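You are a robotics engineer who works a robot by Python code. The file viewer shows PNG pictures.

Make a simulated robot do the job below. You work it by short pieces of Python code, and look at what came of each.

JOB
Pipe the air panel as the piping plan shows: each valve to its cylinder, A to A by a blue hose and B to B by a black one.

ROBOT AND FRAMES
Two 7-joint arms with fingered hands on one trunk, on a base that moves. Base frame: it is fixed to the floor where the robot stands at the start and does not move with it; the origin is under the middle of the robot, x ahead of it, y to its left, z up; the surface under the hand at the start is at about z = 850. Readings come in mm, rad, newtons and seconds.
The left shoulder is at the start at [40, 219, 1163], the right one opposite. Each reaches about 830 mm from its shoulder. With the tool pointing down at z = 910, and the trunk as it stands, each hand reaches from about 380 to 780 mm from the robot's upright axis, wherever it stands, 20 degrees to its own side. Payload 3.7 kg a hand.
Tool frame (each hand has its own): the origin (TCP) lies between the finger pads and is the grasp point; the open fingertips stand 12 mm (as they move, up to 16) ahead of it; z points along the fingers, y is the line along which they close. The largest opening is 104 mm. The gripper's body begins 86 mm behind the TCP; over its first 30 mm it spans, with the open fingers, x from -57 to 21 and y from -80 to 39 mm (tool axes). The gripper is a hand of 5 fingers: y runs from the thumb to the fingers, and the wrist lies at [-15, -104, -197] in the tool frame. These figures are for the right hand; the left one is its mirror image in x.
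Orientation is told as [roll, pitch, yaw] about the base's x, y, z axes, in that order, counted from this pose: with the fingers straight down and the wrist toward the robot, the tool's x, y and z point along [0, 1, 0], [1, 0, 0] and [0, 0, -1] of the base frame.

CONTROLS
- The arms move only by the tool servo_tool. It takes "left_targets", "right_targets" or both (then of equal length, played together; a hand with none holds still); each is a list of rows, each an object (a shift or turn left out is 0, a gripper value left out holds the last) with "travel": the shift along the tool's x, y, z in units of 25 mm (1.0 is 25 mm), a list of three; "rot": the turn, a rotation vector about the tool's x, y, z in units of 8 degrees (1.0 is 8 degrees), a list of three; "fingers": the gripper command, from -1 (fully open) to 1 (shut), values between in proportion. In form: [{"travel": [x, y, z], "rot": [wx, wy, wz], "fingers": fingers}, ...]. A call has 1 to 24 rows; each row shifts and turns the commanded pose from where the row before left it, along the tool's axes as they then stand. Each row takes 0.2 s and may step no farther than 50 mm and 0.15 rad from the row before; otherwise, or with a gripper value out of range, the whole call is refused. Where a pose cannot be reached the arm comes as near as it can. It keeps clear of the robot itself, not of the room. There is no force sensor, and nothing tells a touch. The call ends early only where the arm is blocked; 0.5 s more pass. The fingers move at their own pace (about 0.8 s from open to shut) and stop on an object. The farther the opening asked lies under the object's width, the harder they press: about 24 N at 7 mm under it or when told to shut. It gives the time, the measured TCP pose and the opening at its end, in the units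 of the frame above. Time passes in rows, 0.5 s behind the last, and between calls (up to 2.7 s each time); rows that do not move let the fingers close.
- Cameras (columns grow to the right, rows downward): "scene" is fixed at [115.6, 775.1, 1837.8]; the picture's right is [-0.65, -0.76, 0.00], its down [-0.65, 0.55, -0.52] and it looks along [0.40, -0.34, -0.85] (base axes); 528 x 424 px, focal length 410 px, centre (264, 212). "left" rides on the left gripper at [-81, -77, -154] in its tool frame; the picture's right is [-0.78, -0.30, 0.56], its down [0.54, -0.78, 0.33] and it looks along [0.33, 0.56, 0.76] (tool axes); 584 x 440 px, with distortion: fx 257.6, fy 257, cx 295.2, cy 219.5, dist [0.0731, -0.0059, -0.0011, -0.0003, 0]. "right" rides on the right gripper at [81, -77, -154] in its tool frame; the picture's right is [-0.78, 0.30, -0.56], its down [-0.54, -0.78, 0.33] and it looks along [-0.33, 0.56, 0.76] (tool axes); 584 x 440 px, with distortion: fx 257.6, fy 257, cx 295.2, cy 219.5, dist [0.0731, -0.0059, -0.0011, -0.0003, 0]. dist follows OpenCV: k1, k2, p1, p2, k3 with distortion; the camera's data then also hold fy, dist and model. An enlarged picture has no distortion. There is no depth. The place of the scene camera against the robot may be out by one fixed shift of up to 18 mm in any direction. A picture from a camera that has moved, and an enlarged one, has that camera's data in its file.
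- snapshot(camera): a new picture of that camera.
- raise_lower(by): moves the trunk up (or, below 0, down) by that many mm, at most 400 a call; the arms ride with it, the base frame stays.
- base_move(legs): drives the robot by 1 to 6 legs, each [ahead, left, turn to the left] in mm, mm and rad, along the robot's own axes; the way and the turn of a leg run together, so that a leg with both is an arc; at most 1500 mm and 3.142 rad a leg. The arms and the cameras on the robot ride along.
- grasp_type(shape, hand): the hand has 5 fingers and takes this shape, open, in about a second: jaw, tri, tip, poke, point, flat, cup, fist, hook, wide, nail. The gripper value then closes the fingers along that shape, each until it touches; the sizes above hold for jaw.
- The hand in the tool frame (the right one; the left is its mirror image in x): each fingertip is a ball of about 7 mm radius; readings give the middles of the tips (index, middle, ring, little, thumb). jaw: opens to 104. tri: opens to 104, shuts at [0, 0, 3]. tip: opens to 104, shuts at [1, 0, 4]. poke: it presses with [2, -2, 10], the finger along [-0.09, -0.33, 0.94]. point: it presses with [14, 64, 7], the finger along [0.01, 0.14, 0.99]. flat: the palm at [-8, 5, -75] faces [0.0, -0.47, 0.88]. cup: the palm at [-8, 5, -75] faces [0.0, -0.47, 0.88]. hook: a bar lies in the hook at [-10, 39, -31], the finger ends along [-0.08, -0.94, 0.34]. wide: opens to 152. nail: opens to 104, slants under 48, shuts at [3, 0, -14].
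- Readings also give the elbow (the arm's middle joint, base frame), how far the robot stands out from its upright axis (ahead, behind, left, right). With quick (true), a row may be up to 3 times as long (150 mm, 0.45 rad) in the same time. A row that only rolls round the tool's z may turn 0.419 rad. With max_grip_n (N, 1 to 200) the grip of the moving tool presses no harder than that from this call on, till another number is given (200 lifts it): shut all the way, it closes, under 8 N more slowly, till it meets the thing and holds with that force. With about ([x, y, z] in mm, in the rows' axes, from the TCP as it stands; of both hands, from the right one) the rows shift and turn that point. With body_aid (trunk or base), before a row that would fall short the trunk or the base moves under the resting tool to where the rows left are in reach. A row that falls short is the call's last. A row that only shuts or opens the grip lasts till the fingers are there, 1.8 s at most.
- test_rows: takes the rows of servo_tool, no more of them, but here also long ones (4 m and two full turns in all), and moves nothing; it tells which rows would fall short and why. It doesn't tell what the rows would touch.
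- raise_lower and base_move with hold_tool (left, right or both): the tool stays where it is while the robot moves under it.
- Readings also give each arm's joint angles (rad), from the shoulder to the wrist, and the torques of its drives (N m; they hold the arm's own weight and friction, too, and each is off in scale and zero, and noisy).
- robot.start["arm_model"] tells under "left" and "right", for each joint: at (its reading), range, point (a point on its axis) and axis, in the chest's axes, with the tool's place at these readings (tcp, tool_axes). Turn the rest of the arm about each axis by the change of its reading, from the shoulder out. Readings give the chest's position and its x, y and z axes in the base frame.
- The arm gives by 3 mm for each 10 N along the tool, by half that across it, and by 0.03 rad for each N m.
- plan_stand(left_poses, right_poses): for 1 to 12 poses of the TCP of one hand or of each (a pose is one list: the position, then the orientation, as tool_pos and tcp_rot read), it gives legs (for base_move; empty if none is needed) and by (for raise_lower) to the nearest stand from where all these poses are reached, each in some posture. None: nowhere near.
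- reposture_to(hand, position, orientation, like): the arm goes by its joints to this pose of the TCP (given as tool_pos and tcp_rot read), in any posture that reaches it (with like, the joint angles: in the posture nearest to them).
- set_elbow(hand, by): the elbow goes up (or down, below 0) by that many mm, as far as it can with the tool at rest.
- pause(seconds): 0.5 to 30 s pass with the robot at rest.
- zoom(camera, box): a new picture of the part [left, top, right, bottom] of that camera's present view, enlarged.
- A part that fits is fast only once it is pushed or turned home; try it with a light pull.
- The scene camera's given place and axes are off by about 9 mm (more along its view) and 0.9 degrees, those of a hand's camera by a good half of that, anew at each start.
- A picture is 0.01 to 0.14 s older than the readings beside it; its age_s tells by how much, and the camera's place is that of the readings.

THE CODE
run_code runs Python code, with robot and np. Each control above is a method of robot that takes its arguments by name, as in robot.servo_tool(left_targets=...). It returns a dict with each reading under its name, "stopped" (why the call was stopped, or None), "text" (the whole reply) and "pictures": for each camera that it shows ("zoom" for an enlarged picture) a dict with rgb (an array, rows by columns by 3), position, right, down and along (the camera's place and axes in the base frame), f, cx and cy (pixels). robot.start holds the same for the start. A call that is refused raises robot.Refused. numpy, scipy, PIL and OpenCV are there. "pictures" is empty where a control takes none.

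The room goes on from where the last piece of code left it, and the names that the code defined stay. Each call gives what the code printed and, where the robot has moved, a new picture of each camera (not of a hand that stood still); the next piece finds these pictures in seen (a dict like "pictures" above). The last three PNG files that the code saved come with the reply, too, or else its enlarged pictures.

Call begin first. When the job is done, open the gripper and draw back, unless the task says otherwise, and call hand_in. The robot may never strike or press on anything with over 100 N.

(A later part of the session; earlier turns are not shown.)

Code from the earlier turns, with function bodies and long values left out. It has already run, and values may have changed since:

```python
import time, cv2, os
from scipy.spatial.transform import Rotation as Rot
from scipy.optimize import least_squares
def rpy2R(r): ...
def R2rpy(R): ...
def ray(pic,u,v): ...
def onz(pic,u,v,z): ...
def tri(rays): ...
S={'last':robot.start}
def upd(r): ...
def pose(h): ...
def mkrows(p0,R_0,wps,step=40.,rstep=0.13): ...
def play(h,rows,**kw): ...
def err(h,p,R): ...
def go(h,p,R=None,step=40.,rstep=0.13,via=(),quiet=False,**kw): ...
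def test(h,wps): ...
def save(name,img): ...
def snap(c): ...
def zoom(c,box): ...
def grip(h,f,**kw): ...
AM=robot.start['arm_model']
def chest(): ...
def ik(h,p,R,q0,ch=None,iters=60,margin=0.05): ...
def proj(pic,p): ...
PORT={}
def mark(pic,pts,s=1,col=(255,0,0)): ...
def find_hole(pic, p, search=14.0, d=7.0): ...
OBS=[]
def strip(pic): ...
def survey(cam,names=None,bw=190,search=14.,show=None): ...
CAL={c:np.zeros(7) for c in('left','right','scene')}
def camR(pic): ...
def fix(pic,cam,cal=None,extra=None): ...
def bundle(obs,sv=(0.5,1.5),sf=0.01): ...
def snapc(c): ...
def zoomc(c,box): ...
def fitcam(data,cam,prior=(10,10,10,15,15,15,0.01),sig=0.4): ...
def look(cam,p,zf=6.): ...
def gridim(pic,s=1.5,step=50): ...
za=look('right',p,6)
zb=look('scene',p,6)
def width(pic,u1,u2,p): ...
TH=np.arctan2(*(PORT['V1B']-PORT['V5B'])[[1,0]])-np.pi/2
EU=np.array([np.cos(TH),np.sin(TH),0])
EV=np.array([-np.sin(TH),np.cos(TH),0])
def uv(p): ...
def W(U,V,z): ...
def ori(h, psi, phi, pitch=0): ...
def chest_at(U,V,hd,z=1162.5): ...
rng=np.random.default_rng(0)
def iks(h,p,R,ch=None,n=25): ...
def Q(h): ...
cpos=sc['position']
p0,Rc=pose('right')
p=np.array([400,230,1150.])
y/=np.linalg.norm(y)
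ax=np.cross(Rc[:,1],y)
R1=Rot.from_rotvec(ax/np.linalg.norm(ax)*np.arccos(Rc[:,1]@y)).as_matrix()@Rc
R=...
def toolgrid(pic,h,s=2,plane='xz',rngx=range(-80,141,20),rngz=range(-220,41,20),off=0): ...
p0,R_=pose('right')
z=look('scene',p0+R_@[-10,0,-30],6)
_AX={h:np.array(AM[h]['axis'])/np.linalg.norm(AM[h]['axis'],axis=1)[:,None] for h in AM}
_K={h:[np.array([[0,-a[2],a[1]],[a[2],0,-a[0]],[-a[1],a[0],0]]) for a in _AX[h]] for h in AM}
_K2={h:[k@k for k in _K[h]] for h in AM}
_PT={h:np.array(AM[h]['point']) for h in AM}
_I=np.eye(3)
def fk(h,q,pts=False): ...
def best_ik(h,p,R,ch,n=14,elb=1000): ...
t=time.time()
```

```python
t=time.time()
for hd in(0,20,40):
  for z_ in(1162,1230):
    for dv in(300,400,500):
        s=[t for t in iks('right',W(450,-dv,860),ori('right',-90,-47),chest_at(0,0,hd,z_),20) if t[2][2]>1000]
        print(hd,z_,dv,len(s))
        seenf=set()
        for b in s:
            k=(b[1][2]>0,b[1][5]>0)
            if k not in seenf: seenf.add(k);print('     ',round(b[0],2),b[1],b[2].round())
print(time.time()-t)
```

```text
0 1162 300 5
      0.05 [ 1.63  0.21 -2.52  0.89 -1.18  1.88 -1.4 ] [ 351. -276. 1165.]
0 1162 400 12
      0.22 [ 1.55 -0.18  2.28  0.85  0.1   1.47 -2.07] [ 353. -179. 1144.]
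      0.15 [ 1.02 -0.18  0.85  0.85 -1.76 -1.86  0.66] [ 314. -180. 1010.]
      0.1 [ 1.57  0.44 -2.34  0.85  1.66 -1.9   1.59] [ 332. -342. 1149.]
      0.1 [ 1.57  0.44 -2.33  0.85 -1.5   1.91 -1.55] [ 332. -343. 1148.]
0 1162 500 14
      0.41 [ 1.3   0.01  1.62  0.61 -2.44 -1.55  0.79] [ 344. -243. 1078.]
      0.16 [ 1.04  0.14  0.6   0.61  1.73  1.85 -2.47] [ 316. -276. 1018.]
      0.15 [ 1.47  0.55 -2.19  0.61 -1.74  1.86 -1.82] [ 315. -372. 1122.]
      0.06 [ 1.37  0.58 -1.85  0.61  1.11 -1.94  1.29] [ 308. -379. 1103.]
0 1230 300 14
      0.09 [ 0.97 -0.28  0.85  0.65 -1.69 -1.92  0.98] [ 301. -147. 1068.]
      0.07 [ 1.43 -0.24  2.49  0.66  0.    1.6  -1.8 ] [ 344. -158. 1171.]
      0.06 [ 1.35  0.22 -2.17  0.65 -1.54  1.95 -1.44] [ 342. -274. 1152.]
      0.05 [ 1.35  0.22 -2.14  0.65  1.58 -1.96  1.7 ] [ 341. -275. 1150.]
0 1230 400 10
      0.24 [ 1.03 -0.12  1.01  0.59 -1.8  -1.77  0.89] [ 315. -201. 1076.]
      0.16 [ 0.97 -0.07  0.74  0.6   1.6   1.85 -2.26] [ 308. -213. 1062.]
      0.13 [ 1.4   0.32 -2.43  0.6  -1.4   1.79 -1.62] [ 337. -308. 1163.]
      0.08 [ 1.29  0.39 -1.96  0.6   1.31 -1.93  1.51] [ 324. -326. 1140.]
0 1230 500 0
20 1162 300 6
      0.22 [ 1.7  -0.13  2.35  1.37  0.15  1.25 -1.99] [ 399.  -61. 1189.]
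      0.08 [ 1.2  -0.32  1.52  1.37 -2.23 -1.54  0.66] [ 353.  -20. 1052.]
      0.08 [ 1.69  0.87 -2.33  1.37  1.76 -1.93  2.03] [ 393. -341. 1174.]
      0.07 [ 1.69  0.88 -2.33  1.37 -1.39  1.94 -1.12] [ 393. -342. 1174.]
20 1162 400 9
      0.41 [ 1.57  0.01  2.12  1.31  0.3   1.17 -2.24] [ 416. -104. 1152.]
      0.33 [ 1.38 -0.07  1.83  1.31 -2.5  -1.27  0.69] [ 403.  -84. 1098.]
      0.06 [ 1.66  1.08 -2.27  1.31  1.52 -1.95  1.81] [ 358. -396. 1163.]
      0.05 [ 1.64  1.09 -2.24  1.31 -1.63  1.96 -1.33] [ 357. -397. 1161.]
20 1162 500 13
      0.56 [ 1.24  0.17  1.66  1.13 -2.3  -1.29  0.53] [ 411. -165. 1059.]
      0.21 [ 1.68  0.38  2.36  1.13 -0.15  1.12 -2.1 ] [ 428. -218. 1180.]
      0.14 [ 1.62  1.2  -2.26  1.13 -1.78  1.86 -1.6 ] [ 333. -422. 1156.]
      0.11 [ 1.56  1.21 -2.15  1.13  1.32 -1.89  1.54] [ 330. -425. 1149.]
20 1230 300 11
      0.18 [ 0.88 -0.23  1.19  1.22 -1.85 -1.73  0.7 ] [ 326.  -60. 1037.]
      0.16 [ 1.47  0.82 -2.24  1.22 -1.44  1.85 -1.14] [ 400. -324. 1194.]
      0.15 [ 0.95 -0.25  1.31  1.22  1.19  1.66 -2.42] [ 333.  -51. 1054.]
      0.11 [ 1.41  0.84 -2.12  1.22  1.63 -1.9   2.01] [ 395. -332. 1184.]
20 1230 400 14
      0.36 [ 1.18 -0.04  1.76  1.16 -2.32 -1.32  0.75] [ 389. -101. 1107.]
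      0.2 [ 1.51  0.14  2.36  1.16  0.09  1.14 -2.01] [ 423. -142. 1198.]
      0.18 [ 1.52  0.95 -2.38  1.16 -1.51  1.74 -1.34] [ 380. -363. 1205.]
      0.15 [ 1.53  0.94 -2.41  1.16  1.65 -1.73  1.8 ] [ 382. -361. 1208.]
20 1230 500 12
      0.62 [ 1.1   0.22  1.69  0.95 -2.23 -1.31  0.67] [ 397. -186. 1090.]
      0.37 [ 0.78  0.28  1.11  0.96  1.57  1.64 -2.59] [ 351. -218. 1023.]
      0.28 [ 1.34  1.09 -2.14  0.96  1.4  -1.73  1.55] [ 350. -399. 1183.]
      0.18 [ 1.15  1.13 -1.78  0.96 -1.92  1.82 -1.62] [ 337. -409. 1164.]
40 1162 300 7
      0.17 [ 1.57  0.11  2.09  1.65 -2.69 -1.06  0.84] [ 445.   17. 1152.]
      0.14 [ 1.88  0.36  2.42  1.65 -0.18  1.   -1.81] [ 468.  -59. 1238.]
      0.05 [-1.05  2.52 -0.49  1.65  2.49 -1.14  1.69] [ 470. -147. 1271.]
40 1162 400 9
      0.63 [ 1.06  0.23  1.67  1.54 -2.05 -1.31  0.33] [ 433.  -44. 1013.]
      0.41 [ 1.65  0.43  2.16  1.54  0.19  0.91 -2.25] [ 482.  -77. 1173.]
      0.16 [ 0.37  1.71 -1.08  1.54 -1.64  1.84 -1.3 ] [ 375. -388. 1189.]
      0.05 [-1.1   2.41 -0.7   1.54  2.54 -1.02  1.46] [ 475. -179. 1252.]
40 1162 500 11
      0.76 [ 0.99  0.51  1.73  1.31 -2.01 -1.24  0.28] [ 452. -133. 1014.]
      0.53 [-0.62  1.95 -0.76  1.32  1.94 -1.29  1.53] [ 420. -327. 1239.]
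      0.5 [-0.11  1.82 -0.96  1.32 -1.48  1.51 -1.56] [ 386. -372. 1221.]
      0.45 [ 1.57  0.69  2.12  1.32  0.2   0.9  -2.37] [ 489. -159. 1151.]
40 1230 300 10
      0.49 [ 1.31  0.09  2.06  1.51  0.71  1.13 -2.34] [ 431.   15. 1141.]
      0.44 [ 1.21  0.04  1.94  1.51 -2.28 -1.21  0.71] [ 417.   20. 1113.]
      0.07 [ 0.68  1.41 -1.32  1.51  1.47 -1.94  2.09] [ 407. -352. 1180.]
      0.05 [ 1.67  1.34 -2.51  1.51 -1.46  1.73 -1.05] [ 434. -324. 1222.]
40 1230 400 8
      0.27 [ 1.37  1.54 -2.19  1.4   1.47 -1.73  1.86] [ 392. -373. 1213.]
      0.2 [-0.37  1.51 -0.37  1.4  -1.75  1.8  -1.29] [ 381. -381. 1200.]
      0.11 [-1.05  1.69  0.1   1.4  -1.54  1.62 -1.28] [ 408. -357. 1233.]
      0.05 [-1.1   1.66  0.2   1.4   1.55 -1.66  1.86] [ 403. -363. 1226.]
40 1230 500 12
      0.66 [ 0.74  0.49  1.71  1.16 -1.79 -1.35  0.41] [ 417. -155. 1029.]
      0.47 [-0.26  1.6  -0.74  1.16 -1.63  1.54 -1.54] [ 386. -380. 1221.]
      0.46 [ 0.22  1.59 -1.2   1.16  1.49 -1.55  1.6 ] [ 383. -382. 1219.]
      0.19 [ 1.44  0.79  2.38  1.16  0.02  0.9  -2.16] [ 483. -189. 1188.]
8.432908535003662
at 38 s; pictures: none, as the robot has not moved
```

```python
def base():
    x,y,hd=S['last']['robot x, y, heading'];return np.array([x,y,0.]),hd
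def rel(a,l,z):
    b,hd=base();return b+np.array([a*np.cos(hd)-l*np.sin(hd),a*np.sin(hd)+l*np.cos(hd),z])
def relori(h,psi,phi,pitch=0):return ori(h,psi+np.degrees(base()[1]-TH),phi,pitch)
def legs_to(U,V,hd):
    b,h0=base();d=W(U,V,0)-b;dh=TH+np.radians(hd)-h0
    loc=np.array([d[0]*np.cos(h0)+d[1]*np.sin(h0),-d[0]*np.sin(h0)+d[1]*np.cos(h0)])
    if abs(dh)>1e-4:
        M=np.array([[np.sin(dh),np.cos(dh)-1],[1-np.cos(dh),np.sin(dh)]])/dh
        loc=np.linalg.solve(M,loc)
    return [[float(loc[0]),float(loc[1]),float(dh)]]
def drive(U,V,hd,**kw):
    r=upd(robot.base_move(legs=legs_to(U,V,hd),**kw))
    print('base',uv(base()[0])[:2],np.degrees(base()[1]-TH).round(1),r['stopped']);return r
go('right',rel(430,-200,1180),relori('right',0,0))
go('left',rel(380,300,1200),relori('left',0,0))
drive(-20,200,0)
drive(-10,407,35)
print(S['last']['text'])
```

```text
right at [ 429.5 -198.4 1179.8] err [-0.9  -1.07  0.2 ] [ 0.11 -0.17 -0.06] w 16.9
left at [ 379.3  300.9 1199.8] err [-1.2  -0.42  0.2 ] [-0.34  0.06 -0.17] w 14.8
base [-18.95 197.44] 0.2 None
base [ -8.52 413.79] 35.0 None
time: 50.0
left_tool_pos: [-79.6, 883.0, 1199.9]
left_tcp_rot: [0.007, 0.002, 0.851]
left_grip_width: 14.8
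left_shape: tip
left_fingertips: [[0.4, 14.3, 4.6], [9.0, -3.3, -46.8], [25.2, -7.1, -56.0], [36.6, -8.0, -62.9], [-0.2, -15.9, 3.0]]
left_joint angles: [0.112, 2.147, 0.442, 2.077, 1.93, -1.21, 0.716]
left_joint torques: [5.2, 9.08, 4.29, -4.87, -0.4, 0.57, -0.03]
left_elbow: [-439.4, 742.4, 1345.0]
right_tool_pos: [330.3, 588.1, 1180.6]
right_tcp_rot: [-0.002, 0.001, 0.846]
right_grip_width: 16.9
right_shape: tip
right_fingertips: [[0.4, 15.7, 3.5], [-9.7, -4.0, -47.3], [-24.8, -7.1, -56.4], [-35.5, -7.9, -61.8], [0.1, -16.4, 3.7]]
right_joint angles: [1.841, 0.887, -1.105, 2.023, -1.71, 1.824, -2.079]
right_joint torques: [13.74, -1.6, 4.63, -3.28, -0.69, -0.37, -0.01]
right_elbow: [397.3, 279.0, 1228.9]
trunk travel left (down, up): [-400.0, 71.0]
robot x, y, heading: [-104.0, 400.6, 0.844]
stands out: [474.0, 344.0, 562.0, 526.0]
chest position: [-104.2, 399.0, 1162.3]
chest axes: [[0.6631, 0.7485, -0.0012], [-0.7485, 0.6631, -0.0011], [0.0, 0.0016, 1.0]]
at 50 s; pictures: scene, right, left
```

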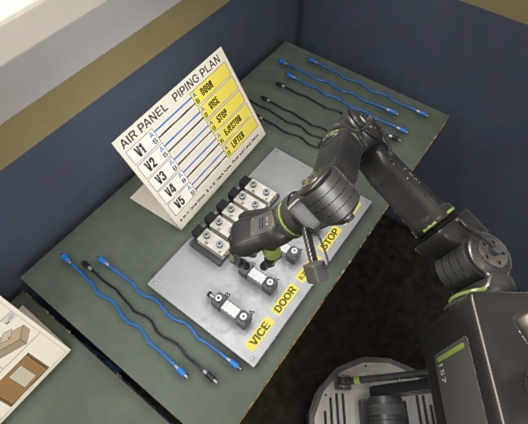

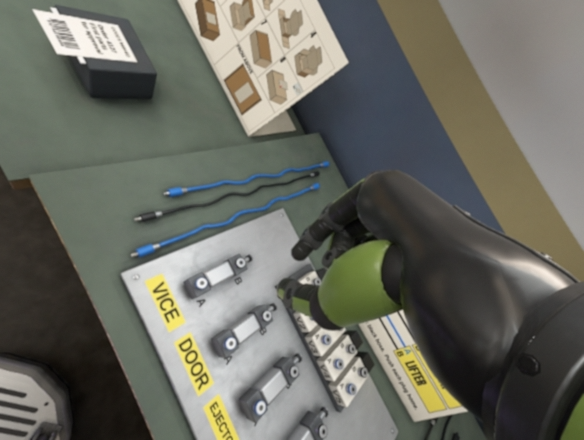

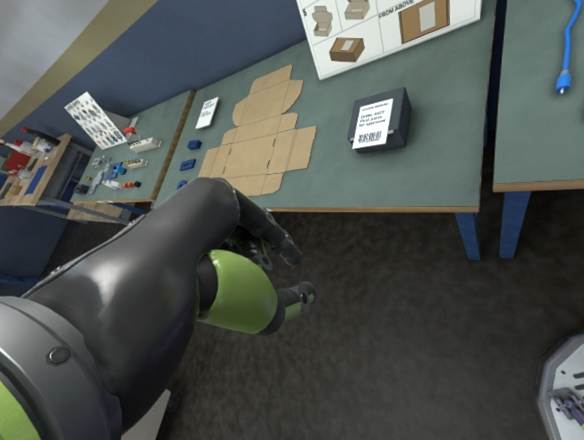

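```python
def check(cam,names,zf=4):
    for n in names:
        z=look(cam,PORT[n],zf);b=find_hole(z,PORT[n],10)
        print(n,None if b is None else onz(z,*b[1],PORT[n][2])-PORT[n])
check('right',['viceA','doorA','ejA','viceB'])
Rp=ori('right',-90,-47)
print(test('right',[(W(450,100,1100),ori('right',-40,0)),(W(420,-63,960),Rp),(W(420,-63,858),Rp)]))
save('e.png',np.zeros((8,8,3),np.uint8))
```

```text
viceA None
doorA None
ejA [ 0.43 -2.36 -0.  ]
viceB [ 0.47 -2.52  0.  ]
right hand would fall short: row 1, 2, 3 (row 1: joint 1, 6 at its end (1 is at the shoulder); short by 178.0 mm and 0.576 rad; another posture of the arm reaches the last pose; with body_aid the robot looks for a place from which the rows are in reach)
right fingertips at the last pose, as now bent (base frame): [[423.0, 19.0, 856.0], [449.0, 45.0, 897.0], [444.0, 47.0, 915.0], [441.0, 47.0, 927.0], [416.0, 50.0, 857.0]]
at 50 s; pictures: scene, e.png
```

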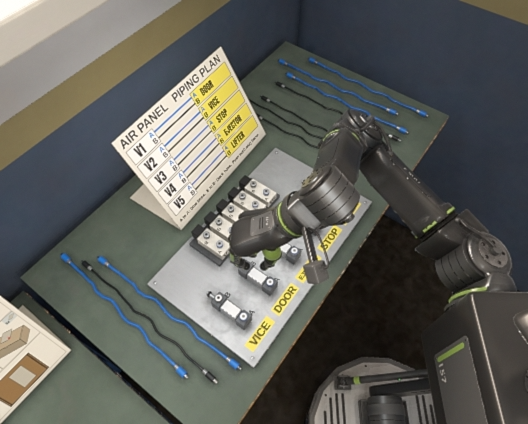

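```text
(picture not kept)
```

```python
def wfk(h,q,ch=None):
    c,C=ch if ch is not None else chest();p,R,js,_=fk(h,q,True);return C@p+c,C@R,js@C.T+c
def ik_opt(h,p,R,q0,ch=None,n=60,wref=0.0):
    # follow the self-motion to the posture with the best margins
    lo,hi=np.array(AM[h]['range']).T
    cost=lambda q:np.sum(1/(np.minimum(q-lo,hi-q)+0.02)**2)
    q,ok=ik(h,p,R,q0,ch)
    if not ok:return q,False
    for sg in(1,-1):
        prev=None
        for i in range(n):
            pt,Rt,js,ax=fk(h,q,True);J=np.vstack([np.cross(ax,pt-js).T/300,ax.T]);nv=np.linalg.svd(J)[2][-1]
            nv=nv*(np.sign(nv@prev) if prev is not None else sg*np.sign(nv[2]));prev=nv
            q2,ok=ik(h,p,R,q+0.08*nv,ch)
            if not ok or cost(q2)>=cost(q):break
            q=q2
    return q,True
def jwps(h,q0,q1,n=8):
    return [wfk(h,q0+(q1-q0)*t)[:2] for t in np.linspace(0,1,n+1)[1:]]
qa,ok=ik_opt('right',W(420,-63,1000),Rp,[0.2,1.7,-1.1,1.3,-1.5,1.6,-1.5]);print(ok,qa,uv(wfk('right',qa)[2][3]))
qb,ok=ik_opt('right',W(420,-63,858),Rp,qa);print(ok,qb,uv(wfk('right',qb)[2][3]))
wp=jwps('right',Q('right'),qa)
for w in wp:print(uv(w[0]))
print(test('right',wp+[(W(420,-63,858),Rp)]))
for z_ in(1162,1233):
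  for hd in(25,35,45,55):
    ch=chest_at(-10,407,hd,z_)
    q1,ok1=ik_opt('right',W(420,-63,858),Rp,qb,ch);q2,ok2=ik_opt('right',W(420,-63,960),Rp,qb,ch);print(z_,hd,ok1,q1,ok2,q2)
```

```text
True [-0.12  2.2  -0.84  1.59 -1.32  1.62 -1.62] [ 329.89   55.98 1334.44]
True [-0.47  1.88 -0.58  1.45 -1.45  1.52 -1.44] [ 368.96   33.99 1231.17]
[ 489.17  446.01 1098.46]
[ 501.64  382.57 1020.68]
[496.53 305.4  956.61]
[478.23 219.34 914.23]
[453.47 131.28 898.76]
[430.39  49.41 911.26]
[417.1  -17.8  947.91]
[ 419.98  -62.97 1000.02]
every row is in reach
right fingertips at the last pose, as now bent (base frame): [[423.0, 19.0, 856.0], [449.0, 45.0, 897.0], [444.0, 47.0, 915.0], [441.0, 47.0, 927.0], [416.0, 50.0, 857.0]]
1162 25 True [-1.01  2.05  0.01  1.37 -1.39  1.57 -1.44] True [-0.59  2.19 -0.31  1.49 -1.3   1.65 -1.54]
1162 35 True [-0.53  1.9  -0.54  1.46 -1.42  1.5  -1.43] True [-0.24  2.15 -0.79  1.58 -1.31  1.55 -1.55]
1162 45 True [-0.1   1.92 -1.19  1.49 -1.34  1.33 -1.47] True [ 0.08  2.17 -1.26  1.61 -1.31  1.45 -1.59]
1162 55 True [-0.12  1.94 -1.55  1.48 -1.09  1.04 -1.61] True [-0.12  2.21 -1.6   1.6  -1.01  1.08 -1.78]
1233 25 False [-1.1   1.8   0.36  1.35 -1.75  1.69 -1.28] True [-0.86  2.08 -0.11  1.42 -1.37  1.6  -1.46]
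1233 35 True [ 0.8   1.53 -1.63  1.3  -1.76  1.69 -1.42] True [-0.45  2.   -0.65  1.51 -1.35  1.48 -1.47]
1233 45 True [-0.09  1.7  -1.15  1.34 -1.45  1.35 -1.42] True [-0.06  2.   -1.21  1.54 -1.32  1.35 -1.51]
1233 55 True [-0.12  1.73 -1.53  1.32 -1.13  1.05 -1.54] True [-0.08  2.02 -1.58  1.53 -1.09  1.06 -1.64]
at 50 s; pictures: scene
```

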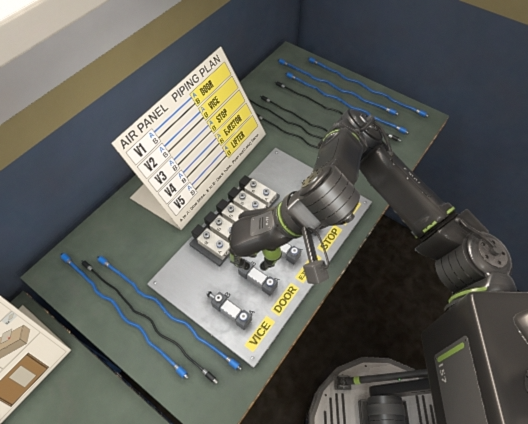

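```python
def t1(h,wps):
    tx=test(h,wps);return tx.split('\n')[0][:230]
hov=(W(420,-63,1000),Rp)
for name,wp in dict(
 a=[hov],
 b=[(W(420,100,1050),ori('right',-20,0)),hov],
 c=[(W(380,0,1050),ori('right',-30,0)),(W(400,-63,1020),ori('right',-90,0)),hov],
 d=[(W(450,300,1050),ori('right',-10,10)),(W(400,0,1020),ori('right',-70,0)),hov],
 e=[(w[0]*[1,1,0]+[0,0,max(1020,w[0][2])],w[1]) for w in wp]).items():
    print(name,t1('right',wp+[(W(420,-63,858),Rp)]))
```

```text
a right hand would fall short: row 1, 2 (row 1: joint 1, 3, 6 at its end (1 is at the shoulder); short by 332.0 mm and 1.274 rad; another posture of the arm reaches the last pose; with body_aid the robot looks for a place from which
b right hand would fall short: row 1 (row 1: joint 4 at its end (1 is at the shoulder); short by 151.0 mm and 0.349 rad; another posture of the arm reaches the last pose; with body_aid the robot looks for a place from which the rows
c right hand would fall short: row 1 (row 1: joint 4 at its end (1 is at the shoulder); short by 260.0 mm and 0.576 rad; another posture of the arm reaches the last pose; with body_aid the robot looks for a place from which the rows
d right hand would fall short: row 1, 2, 3 (row 1: joint 4 at its end (1 is at the shoulder); short by 50.0 mm and 0.175 rad; another posture of the arm reaches the last pose; with body_aid the robot looks for a place from which the
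e right hand would fall short: row 4, 5, 6, 7, 8, 9 (row 4: joint 6 at its end (1 is at the shoulder); short by 5.0 mm and 0.017 rad; another posture of the arm reaches the last pose; with body_aid the robot looks for a place from w
at 50 s; pictures: scene
```

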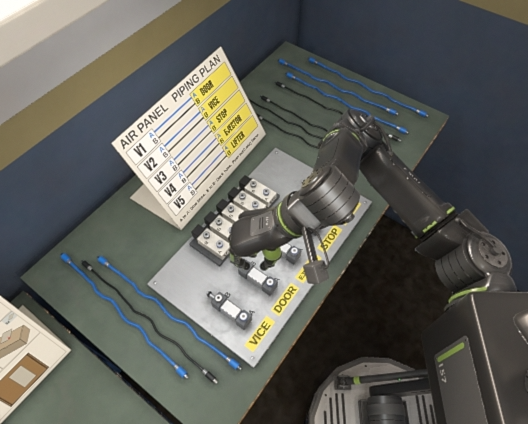

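```python
def hand_pts(h):
    s=1 if h=='right' else -1
    return np.array([[0,0,10],[s*95,-80,-160],[s*-55,25,-36],[0,45,-45],[0,-50,-60]])
def planpath(h,q0,q1,zmin=1030,n=10,umax=720,extra=None,ch=None):
    lo,hi=np.array(AM[h]['range']).T;HP=hand_pts(h);ch=ch if ch is not None else chest()
    def res(x):
        qs=np.vstack([q0,x.reshape(-1,7),q1]);out=[np.diff(qs,axis=0).ravel()*2,np.diff(qs,2,axis=0).ravel()*2]
        for q in qs[1:-1]:
            p,R,js=wfk(h,q,ch);pts=np.vstack([p+HP@R.T,js[3]-[0,0,60],js[5]-[0,0,60]])
            out.append(np.maximum(0,0.35-np.minimum(q-lo,hi-q))*6)
            out.append(np.maximum(0,zmin-pts[:,2])/15);out.append(np.maximum(0,pts@EU-umax)/15);out.append(np.maximum(0,-420-pts@EV)/15)
            out.append(np.maximum(0,330-np.linalg.norm((pts[:5]-ch[0])[:,:2],axis=1))/20)
            if extra:out.append(extra(p,R))
        return np.concatenate(out)
    x0=np.array([q0+(q1-q0)*t for t in np.linspace(0,1,n+1)[1:-1]]).ravel()
    s=least_squares(res,x0,max_nfev=30)
    qs=np.vstack([s.x.reshape(-1,7),q1]);return qs,[wfk(h,q,ch)[:2] for q in qs]
t=time.time();qs,wp=planpath('right',Q('right'),qa,zmin=1010);print(time.time()-t)
for q,w in zip(qs,wp):print(q,uv(w[0]))
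print(t1('right',wp+[(W(420,-63,858),Rp)]))
```

```text
2.6565589904785156
[ 1.64  1.12 -1.06  1.98 -1.6   1.69 -2.05] [ 490.97  448.94 1126.23]
[ 1.45  1.34 -1.01  1.93 -1.51  1.64 -2.02] [ 511.15  375.31 1074.32]
[ 1.25  1.56 -0.96  1.89 -1.42  1.64 -1.99] [ 514.05  291.07 1036.69]
[ 1.06  1.76 -0.91  1.84 -1.35  1.64 -1.95] [ 504.79  208.61 1018.88]
[ 0.88  1.92 -0.87  1.78 -1.3   1.65 -1.91] [ 489.96  136.19 1017.36]
[ 0.68  2.05 -0.85  1.74 -1.28  1.66 -1.87] [ 471.89   77.38 1017.53]
[ 0.47  2.14 -0.84  1.69 -1.28  1.66 -1.81] [ 455.28   30.44 1017.66]
[ 0.27  2.19 -0.84  1.65 -1.29  1.65 -1.75] [ 442.69   -7.77 1018.67]
[ 0.08  2.22 -0.84  1.61 -1.3   1.64 -1.69] [ 433.55  -38.75 1017.15]
[-0.12  2.2  -0.84  1.59 -1.32  1.62 -1.62] [ 419.98  -62.97 1000.02]
every row is in reach
at 50 s; pictures: scene
```

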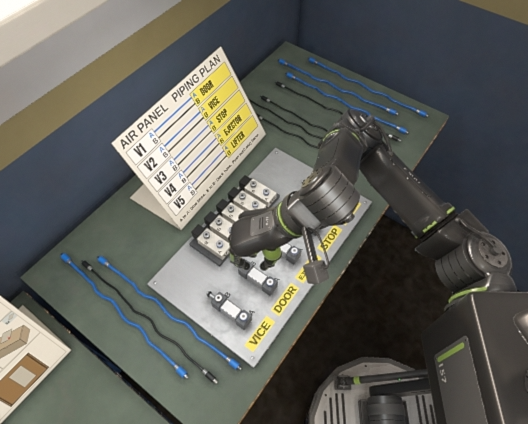

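```python
go('right',*wp[-1],via=wp[:-1])
grip('right',0.48)
go('right',W(420,-63,900),Rp)
print(Q('right'),S['last']['right_fingertips'])
z=look('right',W(420,-63,856),4);z2=look('scene',W(420,-63,880),4)
```

```text
right at [ 421.8   35.3 1001.7] err [ 1.35  0.57 -1.68] [ 0.06 -0.03 -0.19] w 16.9
right at [422.9  35.1 898.8] err [0.28 0.75 1.2 ] [ 0.34 -0.2   0.32] w 28.2
[-0.05  1.87 -0.81  1.5  -1.55  1.7  -1.47] [[1.1, 19.6, 4.4], [-9.7, -4.0, -47.3], [-24.8, -7.1, -56.4], [-35.5, -7.9, -61.8], [0.5, -21.2, 3.4]]
at 58 s; pictures: scene, right, 191_zoom.png, 193_zoom.png
```

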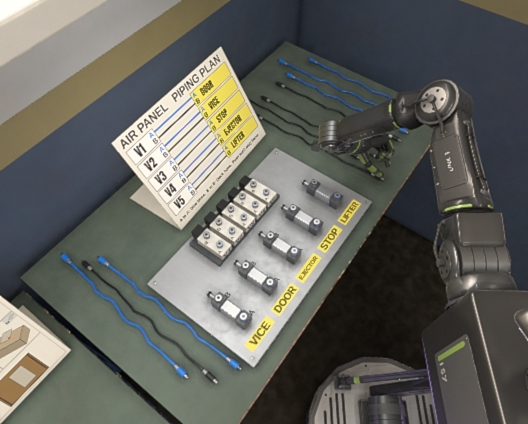

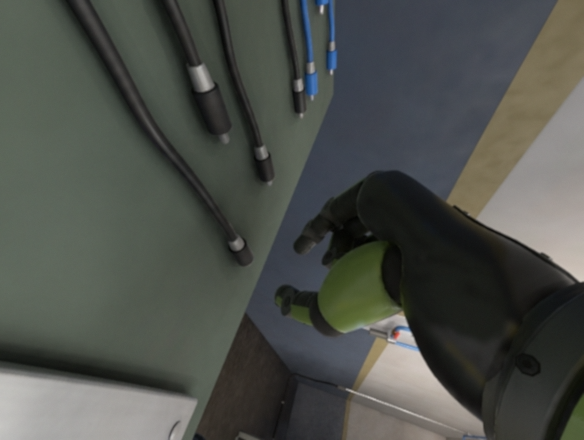

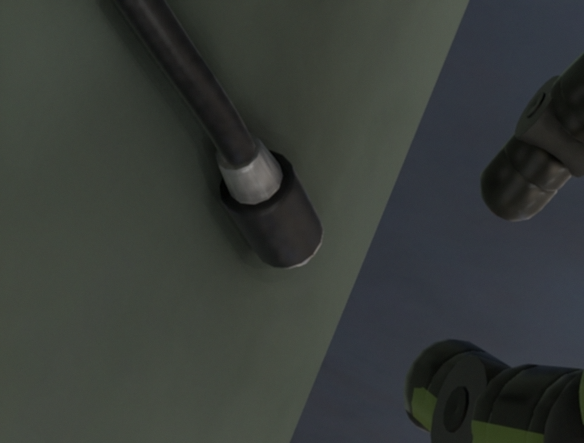

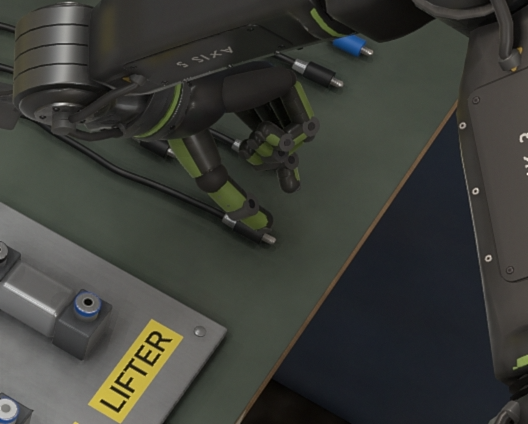

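```python
from scipy.ndimage import map_coordinates
from scipy.optimize import minimize
DIM=dict(rb=7.,hb=11.,rp=2.5,lp=10.,rf1=4.6,rf2=3.8,lf=10.)
def projN(pic,Pn):
    d=Pn-pic['position'];z=d@pic['along'];x=(d@pic['right'])/z;y=(d@pic['down'])/z
    if pic.get('dist') is not None:
        k1,k2,p1,p2,k3=pic['dist'];r2=x*x+y*y;f=1+k1*r2+k2*r2*r2
        x,y=x*f+2*p1*x*y+p2*(r2+2*x*x),y*f+p1*(r2+2*y*y)+2*p2*x*y
    return np.c_[pic['f']*x+pic['cx'],pic.get('fy',pic['f'])*y+pic['cy']]
def contour(o,c,d,D=None,occ=(),pin=True):
    D=D or DIM;hb=D['hb']
    w=o-c;sa=w@d;e1=w-sa*d;rho=np.linalg.norm(e1);e1/=rho;e2=np.cross(d,e1)
    L=[];T=[]  # local coordinates (e1,e2,d)
    def line(s0,s1,r0,r1,n):
        t=(np.arange(n)+.5)/n;k=(r1-r0)/(s1-s0);ca=np.clip((r0+k*(sa-s0))/rho,-1,1);sn=np.sqrt(1-ca*ca)
        r=r0+(r1-r0)*t
        for sg in(1,-1):
            L.append(np.c_[r*ca,sg*r*sn,s0+(s1-s0)*t]);T.append(np.tile([k*ca,sg*k*sn,1.],(n,1)))
    def circ(s,r,n):
        t=(np.arange(n)+.5)/n*2*np.pi;L.append(np.c_[r*np.cos(t),r*np.sin(t),np.full(n,s)]);T.append(np.c_[-np.sin(t),np.cos(t),0*t])
    sv=rho/np.linalg.norm(w);nl=lambda l:max(2,int(l*(0.25+0.75*sv)))
    line(-hb,hb,D['rb'],D['rb'],nl(22));circ(hb,D['rb']-.15,32);circ(-hb,D['rb']-.15,32)
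    line(-hb-D['lf'],-hb,D['rf2'],D['rf1'],nl(12));circ(-hb-.05,D['rf1']+.05,24);circ(-hb-D['lf'],D['rf2'],20)
    st=hb+D['lp']-D['rp']
    if pin:
        line(hb,st,D['rp'],D['rp'],nl(12))
        t=np.linspace(-1.3,1.3,7);m=np.array([-sa,0,rho])/np.hypot(sa,rho)
        L.append(np.array([0,0,st])+D['rp']*(np.outer(np.cos(t),m)+np.outer(np.sin(t),[0,1,0])));T.append(np.outer(-np.sin(t),m)+np.outer(np.cos(t),[0,1,0]))
    L=np.vstack(L);T=np.vstack(T);O=np.array([rho,0,sa]);V=O-L;V/=np.linalg.norm(V,axis=1)[:,None]
    vis=np.ones(len(L),bool)
    for s0,s1,r in((-hb+.1,hb-.1,D['rb']-.35),(-hb-D['lf']+.1,-hb,D['rf2']-.2),(hb,st,D['rp']-.25),(-hb-D['lf']-15,-hb-D['lf'],2.8)):
        A=V[:,0]**2+V[:,1]**2;B=L[:,0]*V[:,0]+L[:,1]*V[:,1];Cc=L[:,0]**2+L[:,1]**2-r*r;ds=B*B-A*Cc
        sq=np.sqrt(np.maximum(ds,0));ta,tb=(-B-sq)/A,(-B+sq)/A
        vz=np.where(np.abs(V[:,2])<1e-6,1e-6,V[:,2]);u0,u1=(s0-L[:,2])/vz,(s1-L[:,2])/vz
        vis&=~((ds>0)&(np.maximum(np.maximum(ta,np.minimum(u0,u1)),0)<np.minimum(tb,np.maximum(u0,u1))))
    M=np.array([e1,e2,d]);Pw=c+L@M;Vw=V@M
    for cc,r in occ:
        q=cc-Pw;t=(q*Vw).sum(1);vis&=~((t>0)&((q*q).sum(1)-t*t<r*r))
    return Pw,T@M,vis
def grads(pic,sig):
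    k=('g',round(sig,2))
    if k not in pic:
        g=np.sqrt(pic['rgb'].astype(np.float32)+4)*16;g=cv2.GaussianBlur(g,(0,0),sig)
        pic[k]=(cv2.Sobel(g,cv2.CV_32F,1,0)/8*sig,cv2.Sobel(g,cv2.CV_32F,0,1)/8*sig)
    return pic[k]
def bil(im,q):return cv2.remap(im,q[None,:,0].astype(np.float32),q[None,:,1].astype(np.float32),cv2.INTER_LINEAR)[0]
def pscore(pic,c,d,sig,D=None,occ=(),pin=True,vis=None):
    Pw,T,v=contour(pic['position'],c,d,D,occ,pin)
    Pw,T=Pw[v],T[v]
    if len(Pw)<5:return 0.
    q=projN(pic,Pw);t=projN(pic,Pw+.1*T)-q;t/=np.linalg.norm(t,axis=1)[:,None]+1e-9
    gx,gy=grads(pic,sig);gx,gy=bil(gx,q),bil(gy,q)
    gn=np.sqrt(((gx*t[:,1:]-gy*t[:,:1])**2).mean(1));gt=np.sqrt(((gx*t[:,:1]+gy*t[:,1:])**2).mean(1))
    m=np.maximum(gn-0.8*gt,0)
    return float((m/(m+6)).sum()/(len(m)+15))
def perp(d):
    a=np.cross(d,[0,0,1.] if abs(d[2])<.8 else [1.,0,0]);a/=np.linalg.norm(a);return a,np.cross(d,a)
def fitplug(pics,c,d,sp=3.,sa=8.,flat=False,occ=(),pin=True,n=150,prior=None,it=7):
    # cross-entropy search, coarse to fine; flat: the plug lies on the table
    c=np.array(c,float);d=np.array(d,float)/np.linalg.norm(d);a,b=perp(d)
    sd=np.array(list(np.ones(3)*sp)+[np.radians(sa)]*2)
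    if flat:sd[2]=0;sd[4]=0
    mu=np.zeros(5);Cv=np.diag(sd**2);free=sd>0
    def un(x):
        e=d+a*x[3]+b*x[4];return c+x[:3],e/np.linalg.norm(e)
    sc_=[p['f']/((c-p['position'])@p['along']) for p in pics]
    def f(x,mm):
        cc,e=un(x);return np.mean([pscore(p,cc,e,max(1.,mm*s),None,occ,pin) for p,s in zip(pics,sc_)])-(prior(cc,e) if prior else 0)
    for i,mm in enumerate([0.8,0.8,0.6,0.5,0.4,0.3,0.3][-it:]):
        X=rng.multivariate_normal(mu,Cv,n*(2 if i==0 else 1));X[0]=mu
        s=np.array([f(x,mm) for x in X]);el=X[np.argsort(-s)[:max(8,n//12)]]
        Cv=0.25*Cv+0.75*np.cov(el.T);mu=el[:4].mean(0) if i>2 else el.mean(0)
    scl=np.array([1,1,1,.06,.06])[free]
    def g(y):
        x=mu.copy();x[free]+=y*scl;return -f(x,0.2)
    k=free.sum();r=minimize(g,np.zeros(k),method='Nelder-Mead',options=dict(initial_simplex=np.vstack([np.zeros(k),np.eye(k)*.4]),xatol=.02,fatol=1e-4,maxfev=300))
    mu[free]+=r.x*scl;cc,e=un(mu)
    return cc,e,[round(pscore(p,cc,e,max(1.,.2*s),None,occ,pin),2) for p,s in zip(pics,sc_)]
def overlay(pics,c,d,name='o.png',span=34,size=400,pts=(),occ=(),pin=True,at=None,gam=0.65):
    ims=[]
    for p in pics:
        s=p['f']/((c-p['position'])@p['along']);k=size/(2*span*s);u=proj(p,c if at is None else at)
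        A=np.array([[k,0,size/2-k*u[0]],[0,k,size/2-k*u[1]]])
        im=cv2.warpAffine((255*(p['rgb']/255.)**gam).astype(np.uint8),A,(size,size),flags=cv2.INTER_CUBIC)
        if d is not None:
            Pw,T,v=contour(p['position'],c,d,None,occ,pin)
            for q in projN(p,Pw[v])*k+A[:,2]:cv2.circle(im,(int(round(q[0]*8)),int(round(q[1]*8))),8,(255,40,40),-1,cv2.LINE_AA,3)
        for w in pts:
            q=proj(p,w)*k+A[:,2];cv2.drawMarker(im,(int(round(q[0])),int(round(q[1]))),(0,255,0),cv2.MARKER_CROSS,7,1)
        ims.append(im)
    save(name,np.hstack(ims))
t=time.time();c,d,s=fitplug([za,zb],[430,37.5,856],-EU,sp=1.5,sa=4);print(c,d,s,time.time()-t)
ks=list(DIM);a_,b_=perp(d)
def f(x):
    D={k:DIM[k]+x[5+i] for i,k in enumerate(ks)};e=d+.06*(a_*x[3]+b_*x[4]);e/=np.linalg.norm(e)
    return -pscore(za,c+x[:3],e,1.2,D)-pscore(zb,c+x[:3],e,1,D)*.5
r=minimize(f,np.zeros(12),method='Powell');print(r.x,{k:round(DIM[k]+r.x[5+i],2) for i,k in enumerate(ks)})
c2,d2,s=fitplug([z],c,d*[1,1,0],sp=2,sa=4,flat=True);print(c2,d2,s)
overlay([za,zb,z],c,d)
```

```text
[430.12  37.45 855.53] [-0.96 -0.27 -0.  ] [0.36, 0.42] 4.526724100112915
[-0.04 -0.02 -0.01 -0.08  0.02 -0.14 -0.16 -0.14 -0.77  0.47  0.16  0.21] {'rb': np.float64(6.86), 'hb': np.float64(10.84), 'rp': np.float64(2.36), 'lp': np.float64(9.23), 'rf1': np.float64(5.07), 'rf2': np.float64(3.96), 'lf': np.float64(10.21)}
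[431.14  39.74 855.53] [-0.96 -0.27 -0.  ] [0.38]
at 58 s; pictures: o.png
```

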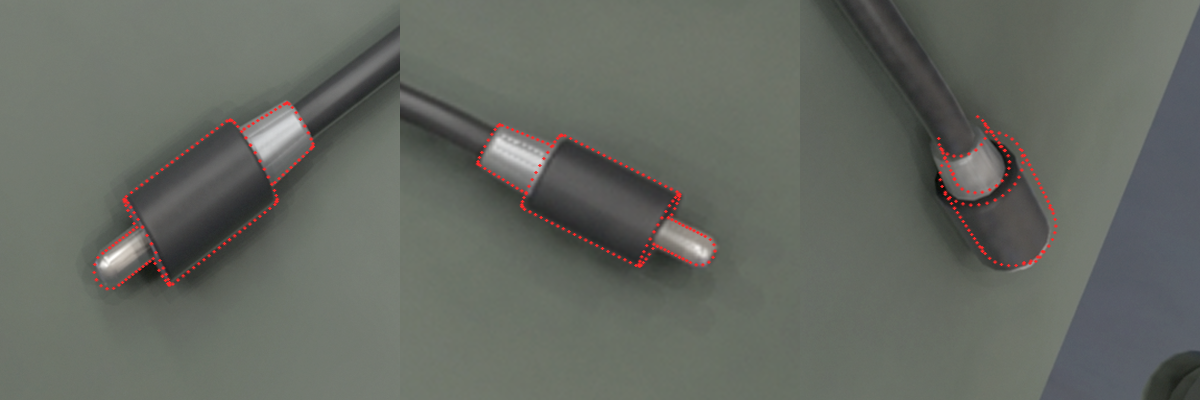

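```python
DIM.update(lp=9.5,rf1=5.,rf2=4.)
for h in('left','right'):
    A=np.array([o['tcp'][1].T@(o['pic']['position']-o['tcp'][0]) for o in OBS if o['cam']==h]);print(h,A.mean(0),A.std(0))
def tips(h):
    p,R=pose(h);f=np.array(S['last'][h+'_fingertips']);return p+f@R.T
def drawtips(pic,h,im=None):
    im=(255*(pic['rgb']/255.)**.6).astype(np.uint8).copy() if im is None else im
    for q in tips(h)[[0,4]]:
        v=q-pic['position'];v/=np.linalg.norm(v);a_,b_=perp(v)
        for t in np.linspace(0,6.28,30):
            u=proj(pic,q+7*(a_*np.cos(t)+b_*np.sin(t)));cv2.circle(im,(int(round(u[0])),int(round(u[1]))),1,(255,0,0),-1)
    return im
def pickR(h,d,a):
    hd=np.degrees(np.arctan2(d[1],d[0])-TH);return ori(h,hd+(90 if h=='right' else -90),a-90)
Rp=pickR('right',d,43)
G=np.array([0.4,0,3.7])
go('right',c2+[0,0,20]-Rp@G,Rp)
z=look('right',c2+[0,0,10],5);c3,d3,s=fitplug([z],c2,d*[1,1,0],sp=1.5,sa=2,flat=True);print(c3,d3,s)
c4,d4,s=fitplug([z],c3,d3,sp=1,sa=1);print(c4,d4,s)
save('t.png',drawtips(z,'right'));overlay([z],c3,d3)
```

```text
left [ -81.31  -77.06 -154.23] [0.88 0.61 0.76]
right [  81.78  -76.83 -153.53] [0.78 0.8  0.73]
right at [435.1  40.3 879.3] err [-1.62  0.09 -0.95] [0.05 0.03 0.08] w 28.2
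[429.78  39.41 855.53] [-0.97 -0.26  0.  ] [0.46]
[428.03  38.06 854.78] [-0.97 -0.26 -0.  ] [0.47]
at 59 s; pictures: scene, right, t.png, o.png
```

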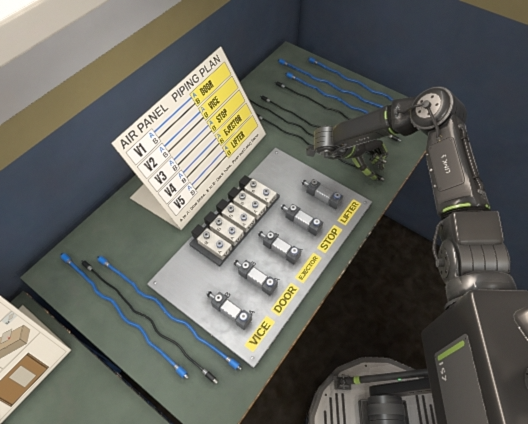

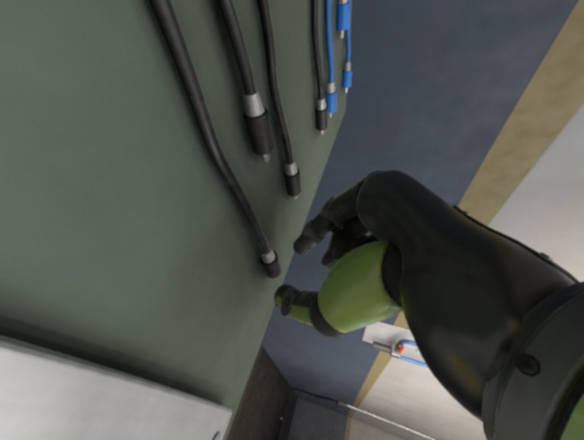

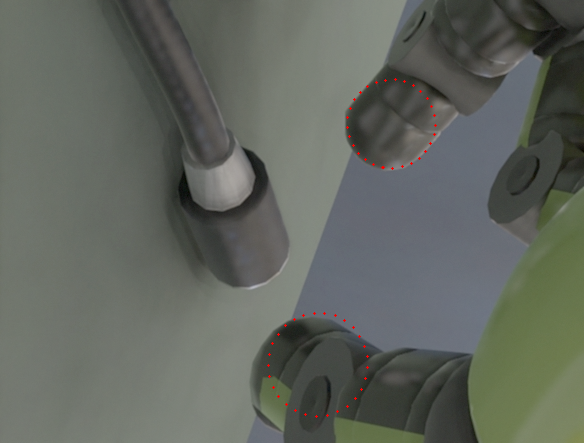

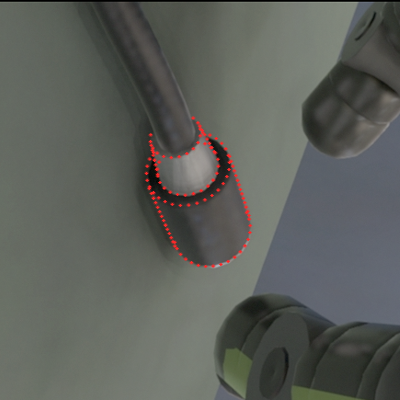

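```python
MOUNT={}
for h in('left','right'):
    L=list({o['view']:o for o in OBS if o['cam']==h}.values())
    Rm=Rot.from_matrix([o['tcp'][1].T@camR(o['pic']) for o in L]);print(h,np.degrees((Rm*Rm.mean().inv()).as_rotvec()).std(0))
    pm=np.mean([o['tcp'][1].T@(o['pic']['position']-o['tcp'][0]) for o in L],0);M=Rm.mean().as_matrix()
    MOUNT[h]=(pm+M@CAL[h][:3],M@Rot.from_rotvec(CAL[h][3:6]/1000).as_matrix())
def campose(pic,h):  # tool pose implied by a corrected hand picture
    pm,M=MOUNT[h];R=camR(pic)@M.T;return pic['position']-R@pm,R
def totool(pic,h,p,d=None):
    p0,R=campose(pic,h);return R.T@(p-p0) if d is None else (R.T@(p-p0),R.T@d)
def rmove(h,dp,dR=None,step=40.,rstep=0.13,about=None,hold=0,**kw):
    p0,R_=pose(h);R1=R_ if dR is None else dR@R_
    p1=p0+np.array(dp,float)
    if about is not None:p1=p1+R_@about-R1@about
    return play(h,mkrows(p0,R_,[(p1,R1)],step,rstep)+[{}]*hold,**kw)
def pickR(h,d,a,tw=4.):
    hd=np.degrees(np.arctan2(d[1],d[0])-TH);return ori(h,hd+(90 if h=='right' else -90),a-90,tw)
Rp=pickR('right',d3,43)
print('index-thumb height',(Rp@[0,30,0])[2])
pc,Rc=campose(z,'right');print(pc-pose('right')[0])
tgt=c3-2.5*d3+[0,0,1.5]
rmove('right',tgt+[0,0,8]-(pc+Rc@G),Rp@Rc.T,about=G)
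z=look('right',c3,5);c4,d4,s=fitplug([z],c3,d3,sp=1.5,sa=2,flat=True);print(c4,d4,s)
pc,Rc=campose(z,'right');print('grasp centre',pc+Rc@G,pose('right')[0]+pose('right')[1]@G)
tgt=c4-2.5*d4+[0,0,1.5]
rmove('right',tgt-(pc+Rc@G),step=5)
print(pose('right')[0]+pose('right')[1]@G,S['last']['right_joint torques'])
z=look('right',c3,5);save('t1.png',z['rgb'])
r=grip('right',1.0);print(r['right_grip_width'],r['right_fingertips'])
z=look('right',c3,5);save('t2.png',(255*(z['rgb']/255.)**.6).astype(np.uint8));z2=look('scene',c3,6);save('t3.png',z2['rgb'])
```

```text
left [0.08 0.08 0.05]
right [0.08 0.06 0.07]
index-thumb height -2.0926942123237593
[ 0.15  1.25 -0.05]
[427.12  37.2  855.53] [-0.97 -0.26  0.  ] [0.47]
grasp centre [431.22  39.54 865.59] [432.59  37.55 864.7 ]
[430.4   37.73 859.29] [4.47, 9.21, 2.69, -3.13, -0.12, 0.23, 0.21]
3.2 [[0.7, 11.5, 4.9], [-9.2, -3.7, -52.0], [-25.2, -6.5, -61.7], [-35.6, -6.7, -67.1], [0.7, -9.0, 1.7]]
at 62 s; pictures: scene, right, t1.png, t2.png, t3.png
```

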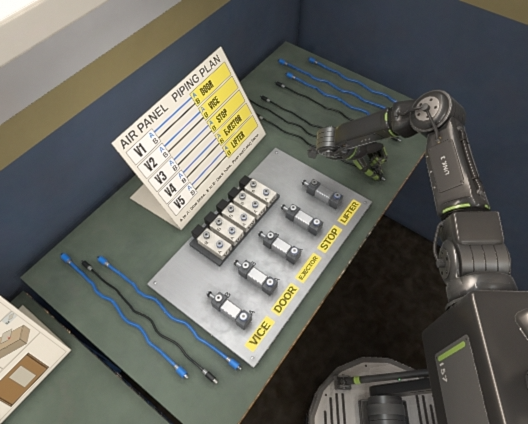

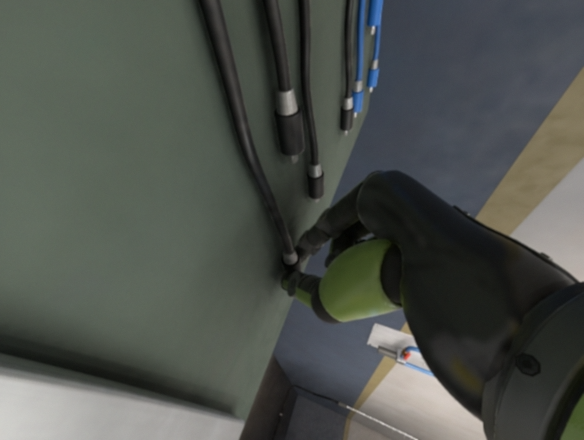

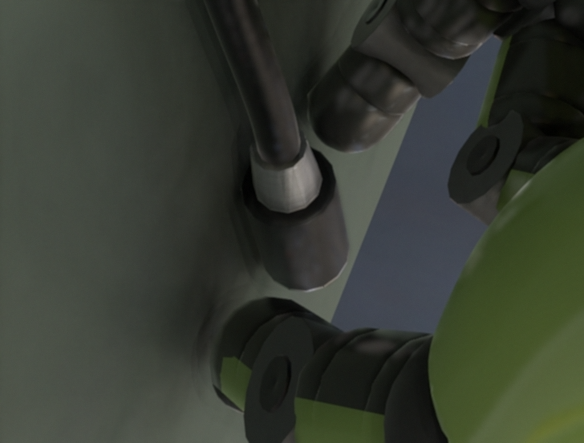

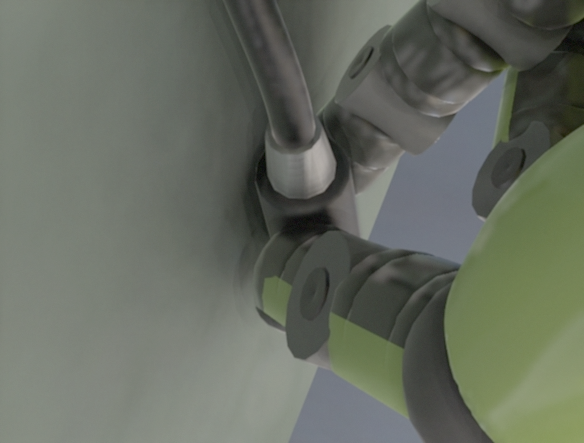

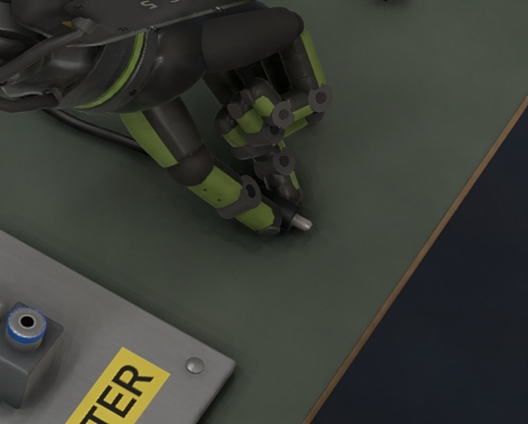

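```python
def occl(h,pic=None):
    p,R=pose(h) if pic is None else campose(pic,h);f=np.array(S['last'][h+'_fingertips'])
    I,T=f[0],f[4]
    o=[(I,7),(I+[0,4,-9],7.5),(I+[0,9,-20],9),(T,8.5),(T+[0,-6,-9],9.5),(T+[0,-13,-18],11),(T+[0,-20,-28],10)]
    return [(p+R@c,r) for c,r in o]
oc=occl('right',z)
c5,d5,s=fitplug([z,z2],c4+[0,1,0],d4,sp=1.5,sa=6,occ=oc);print(c5,d5,s,totool(z,'right',c5,d5))
overlay([z,z2],c5,d5,occ=oc,pts=[oc[0][0],oc[3][0]],span=30,size=500)
for q in (oc[0][0],oc[3][0]):
    w=q-c5;print(q,w@d5,np.linalg.norm(w-(w@d5)*d5))
```

```text
[429.68  34.65 856.14] [-0.97 -0.24 -0.  ] [0.42, 0.33] (array([2.81, 1.85, 6.34]), array([-0.68, -0.02,  0.73]))
[431.91  25.12 858.06] 0.17216665213576055 9.975922316386443
[428.8   45.34 861.49] -1.7563222198708481 11.860532961491266
at 62 s; pictures: o.png
```

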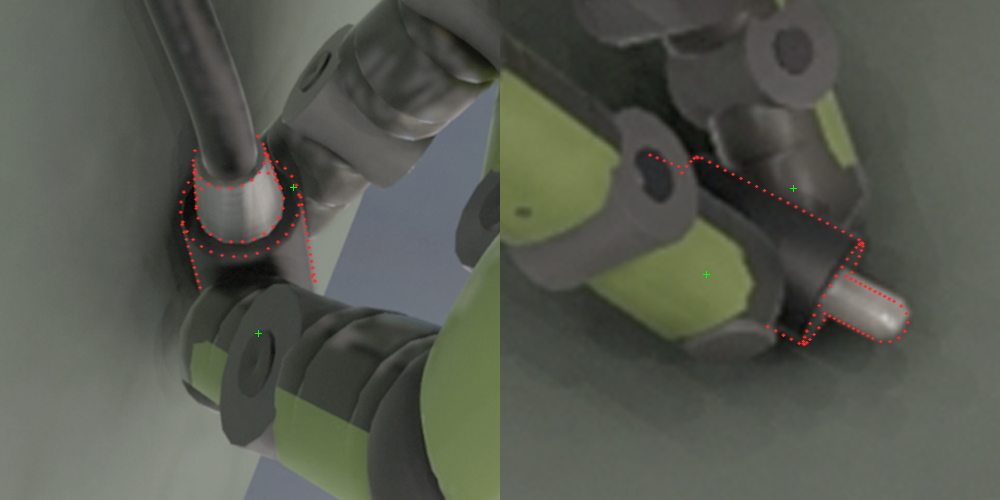

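```python
r=rmove('right',[0,0,20],step=7);print(r['right_grip_width'],r['right_fingertips'])
r=rmove('right',[0,0,50],step=15,hold=3);print(r['right_grip_width'],r['right_fingertips'])
p,R=pose('right');z=look('right',p+R@G,5);z2=look('scene',p+R@G,6)
oc=occl('right',z);pc,Rc=campose(z,'right')
c6,d6,s=fitplug([z,z2],pc+Rc@[2.8,1.8,6.3],Rc@[-.68,0,.73],sp=1.5,sa=8,occ=oc);print(c6,d6,s,totool(z,'right',c6,d6))
overlay([z,z2],c6,d6,occ=oc,pts=[oc[0][0],oc[3][0]],span=30,size=500)
```

```text
4.4 [[2.9, 10.9, 5.3], [-8.8, -2.5, -59.2], [-25.8, -3.7, -66.1], [-37.2, -4.9, -71.2], [-0.5, -10.7, 3.3]]
3.6 [[2.9, 10.9, 5.3], [-8.8, -2.5, -59.2], [-25.8, -3.7, -66.1], [-37.2, -4.9, -71.2], [2.1, -11.4, 3.3]]
[429.67  36.99 921.19] [-0.96 -0.28 -0.02] [0.42, 0.37] (array([4.56, 0.84, 7.83]), array([-0.67,  0.02,  0.75]))
at 65 s; pictures: scene, right, o.png
```

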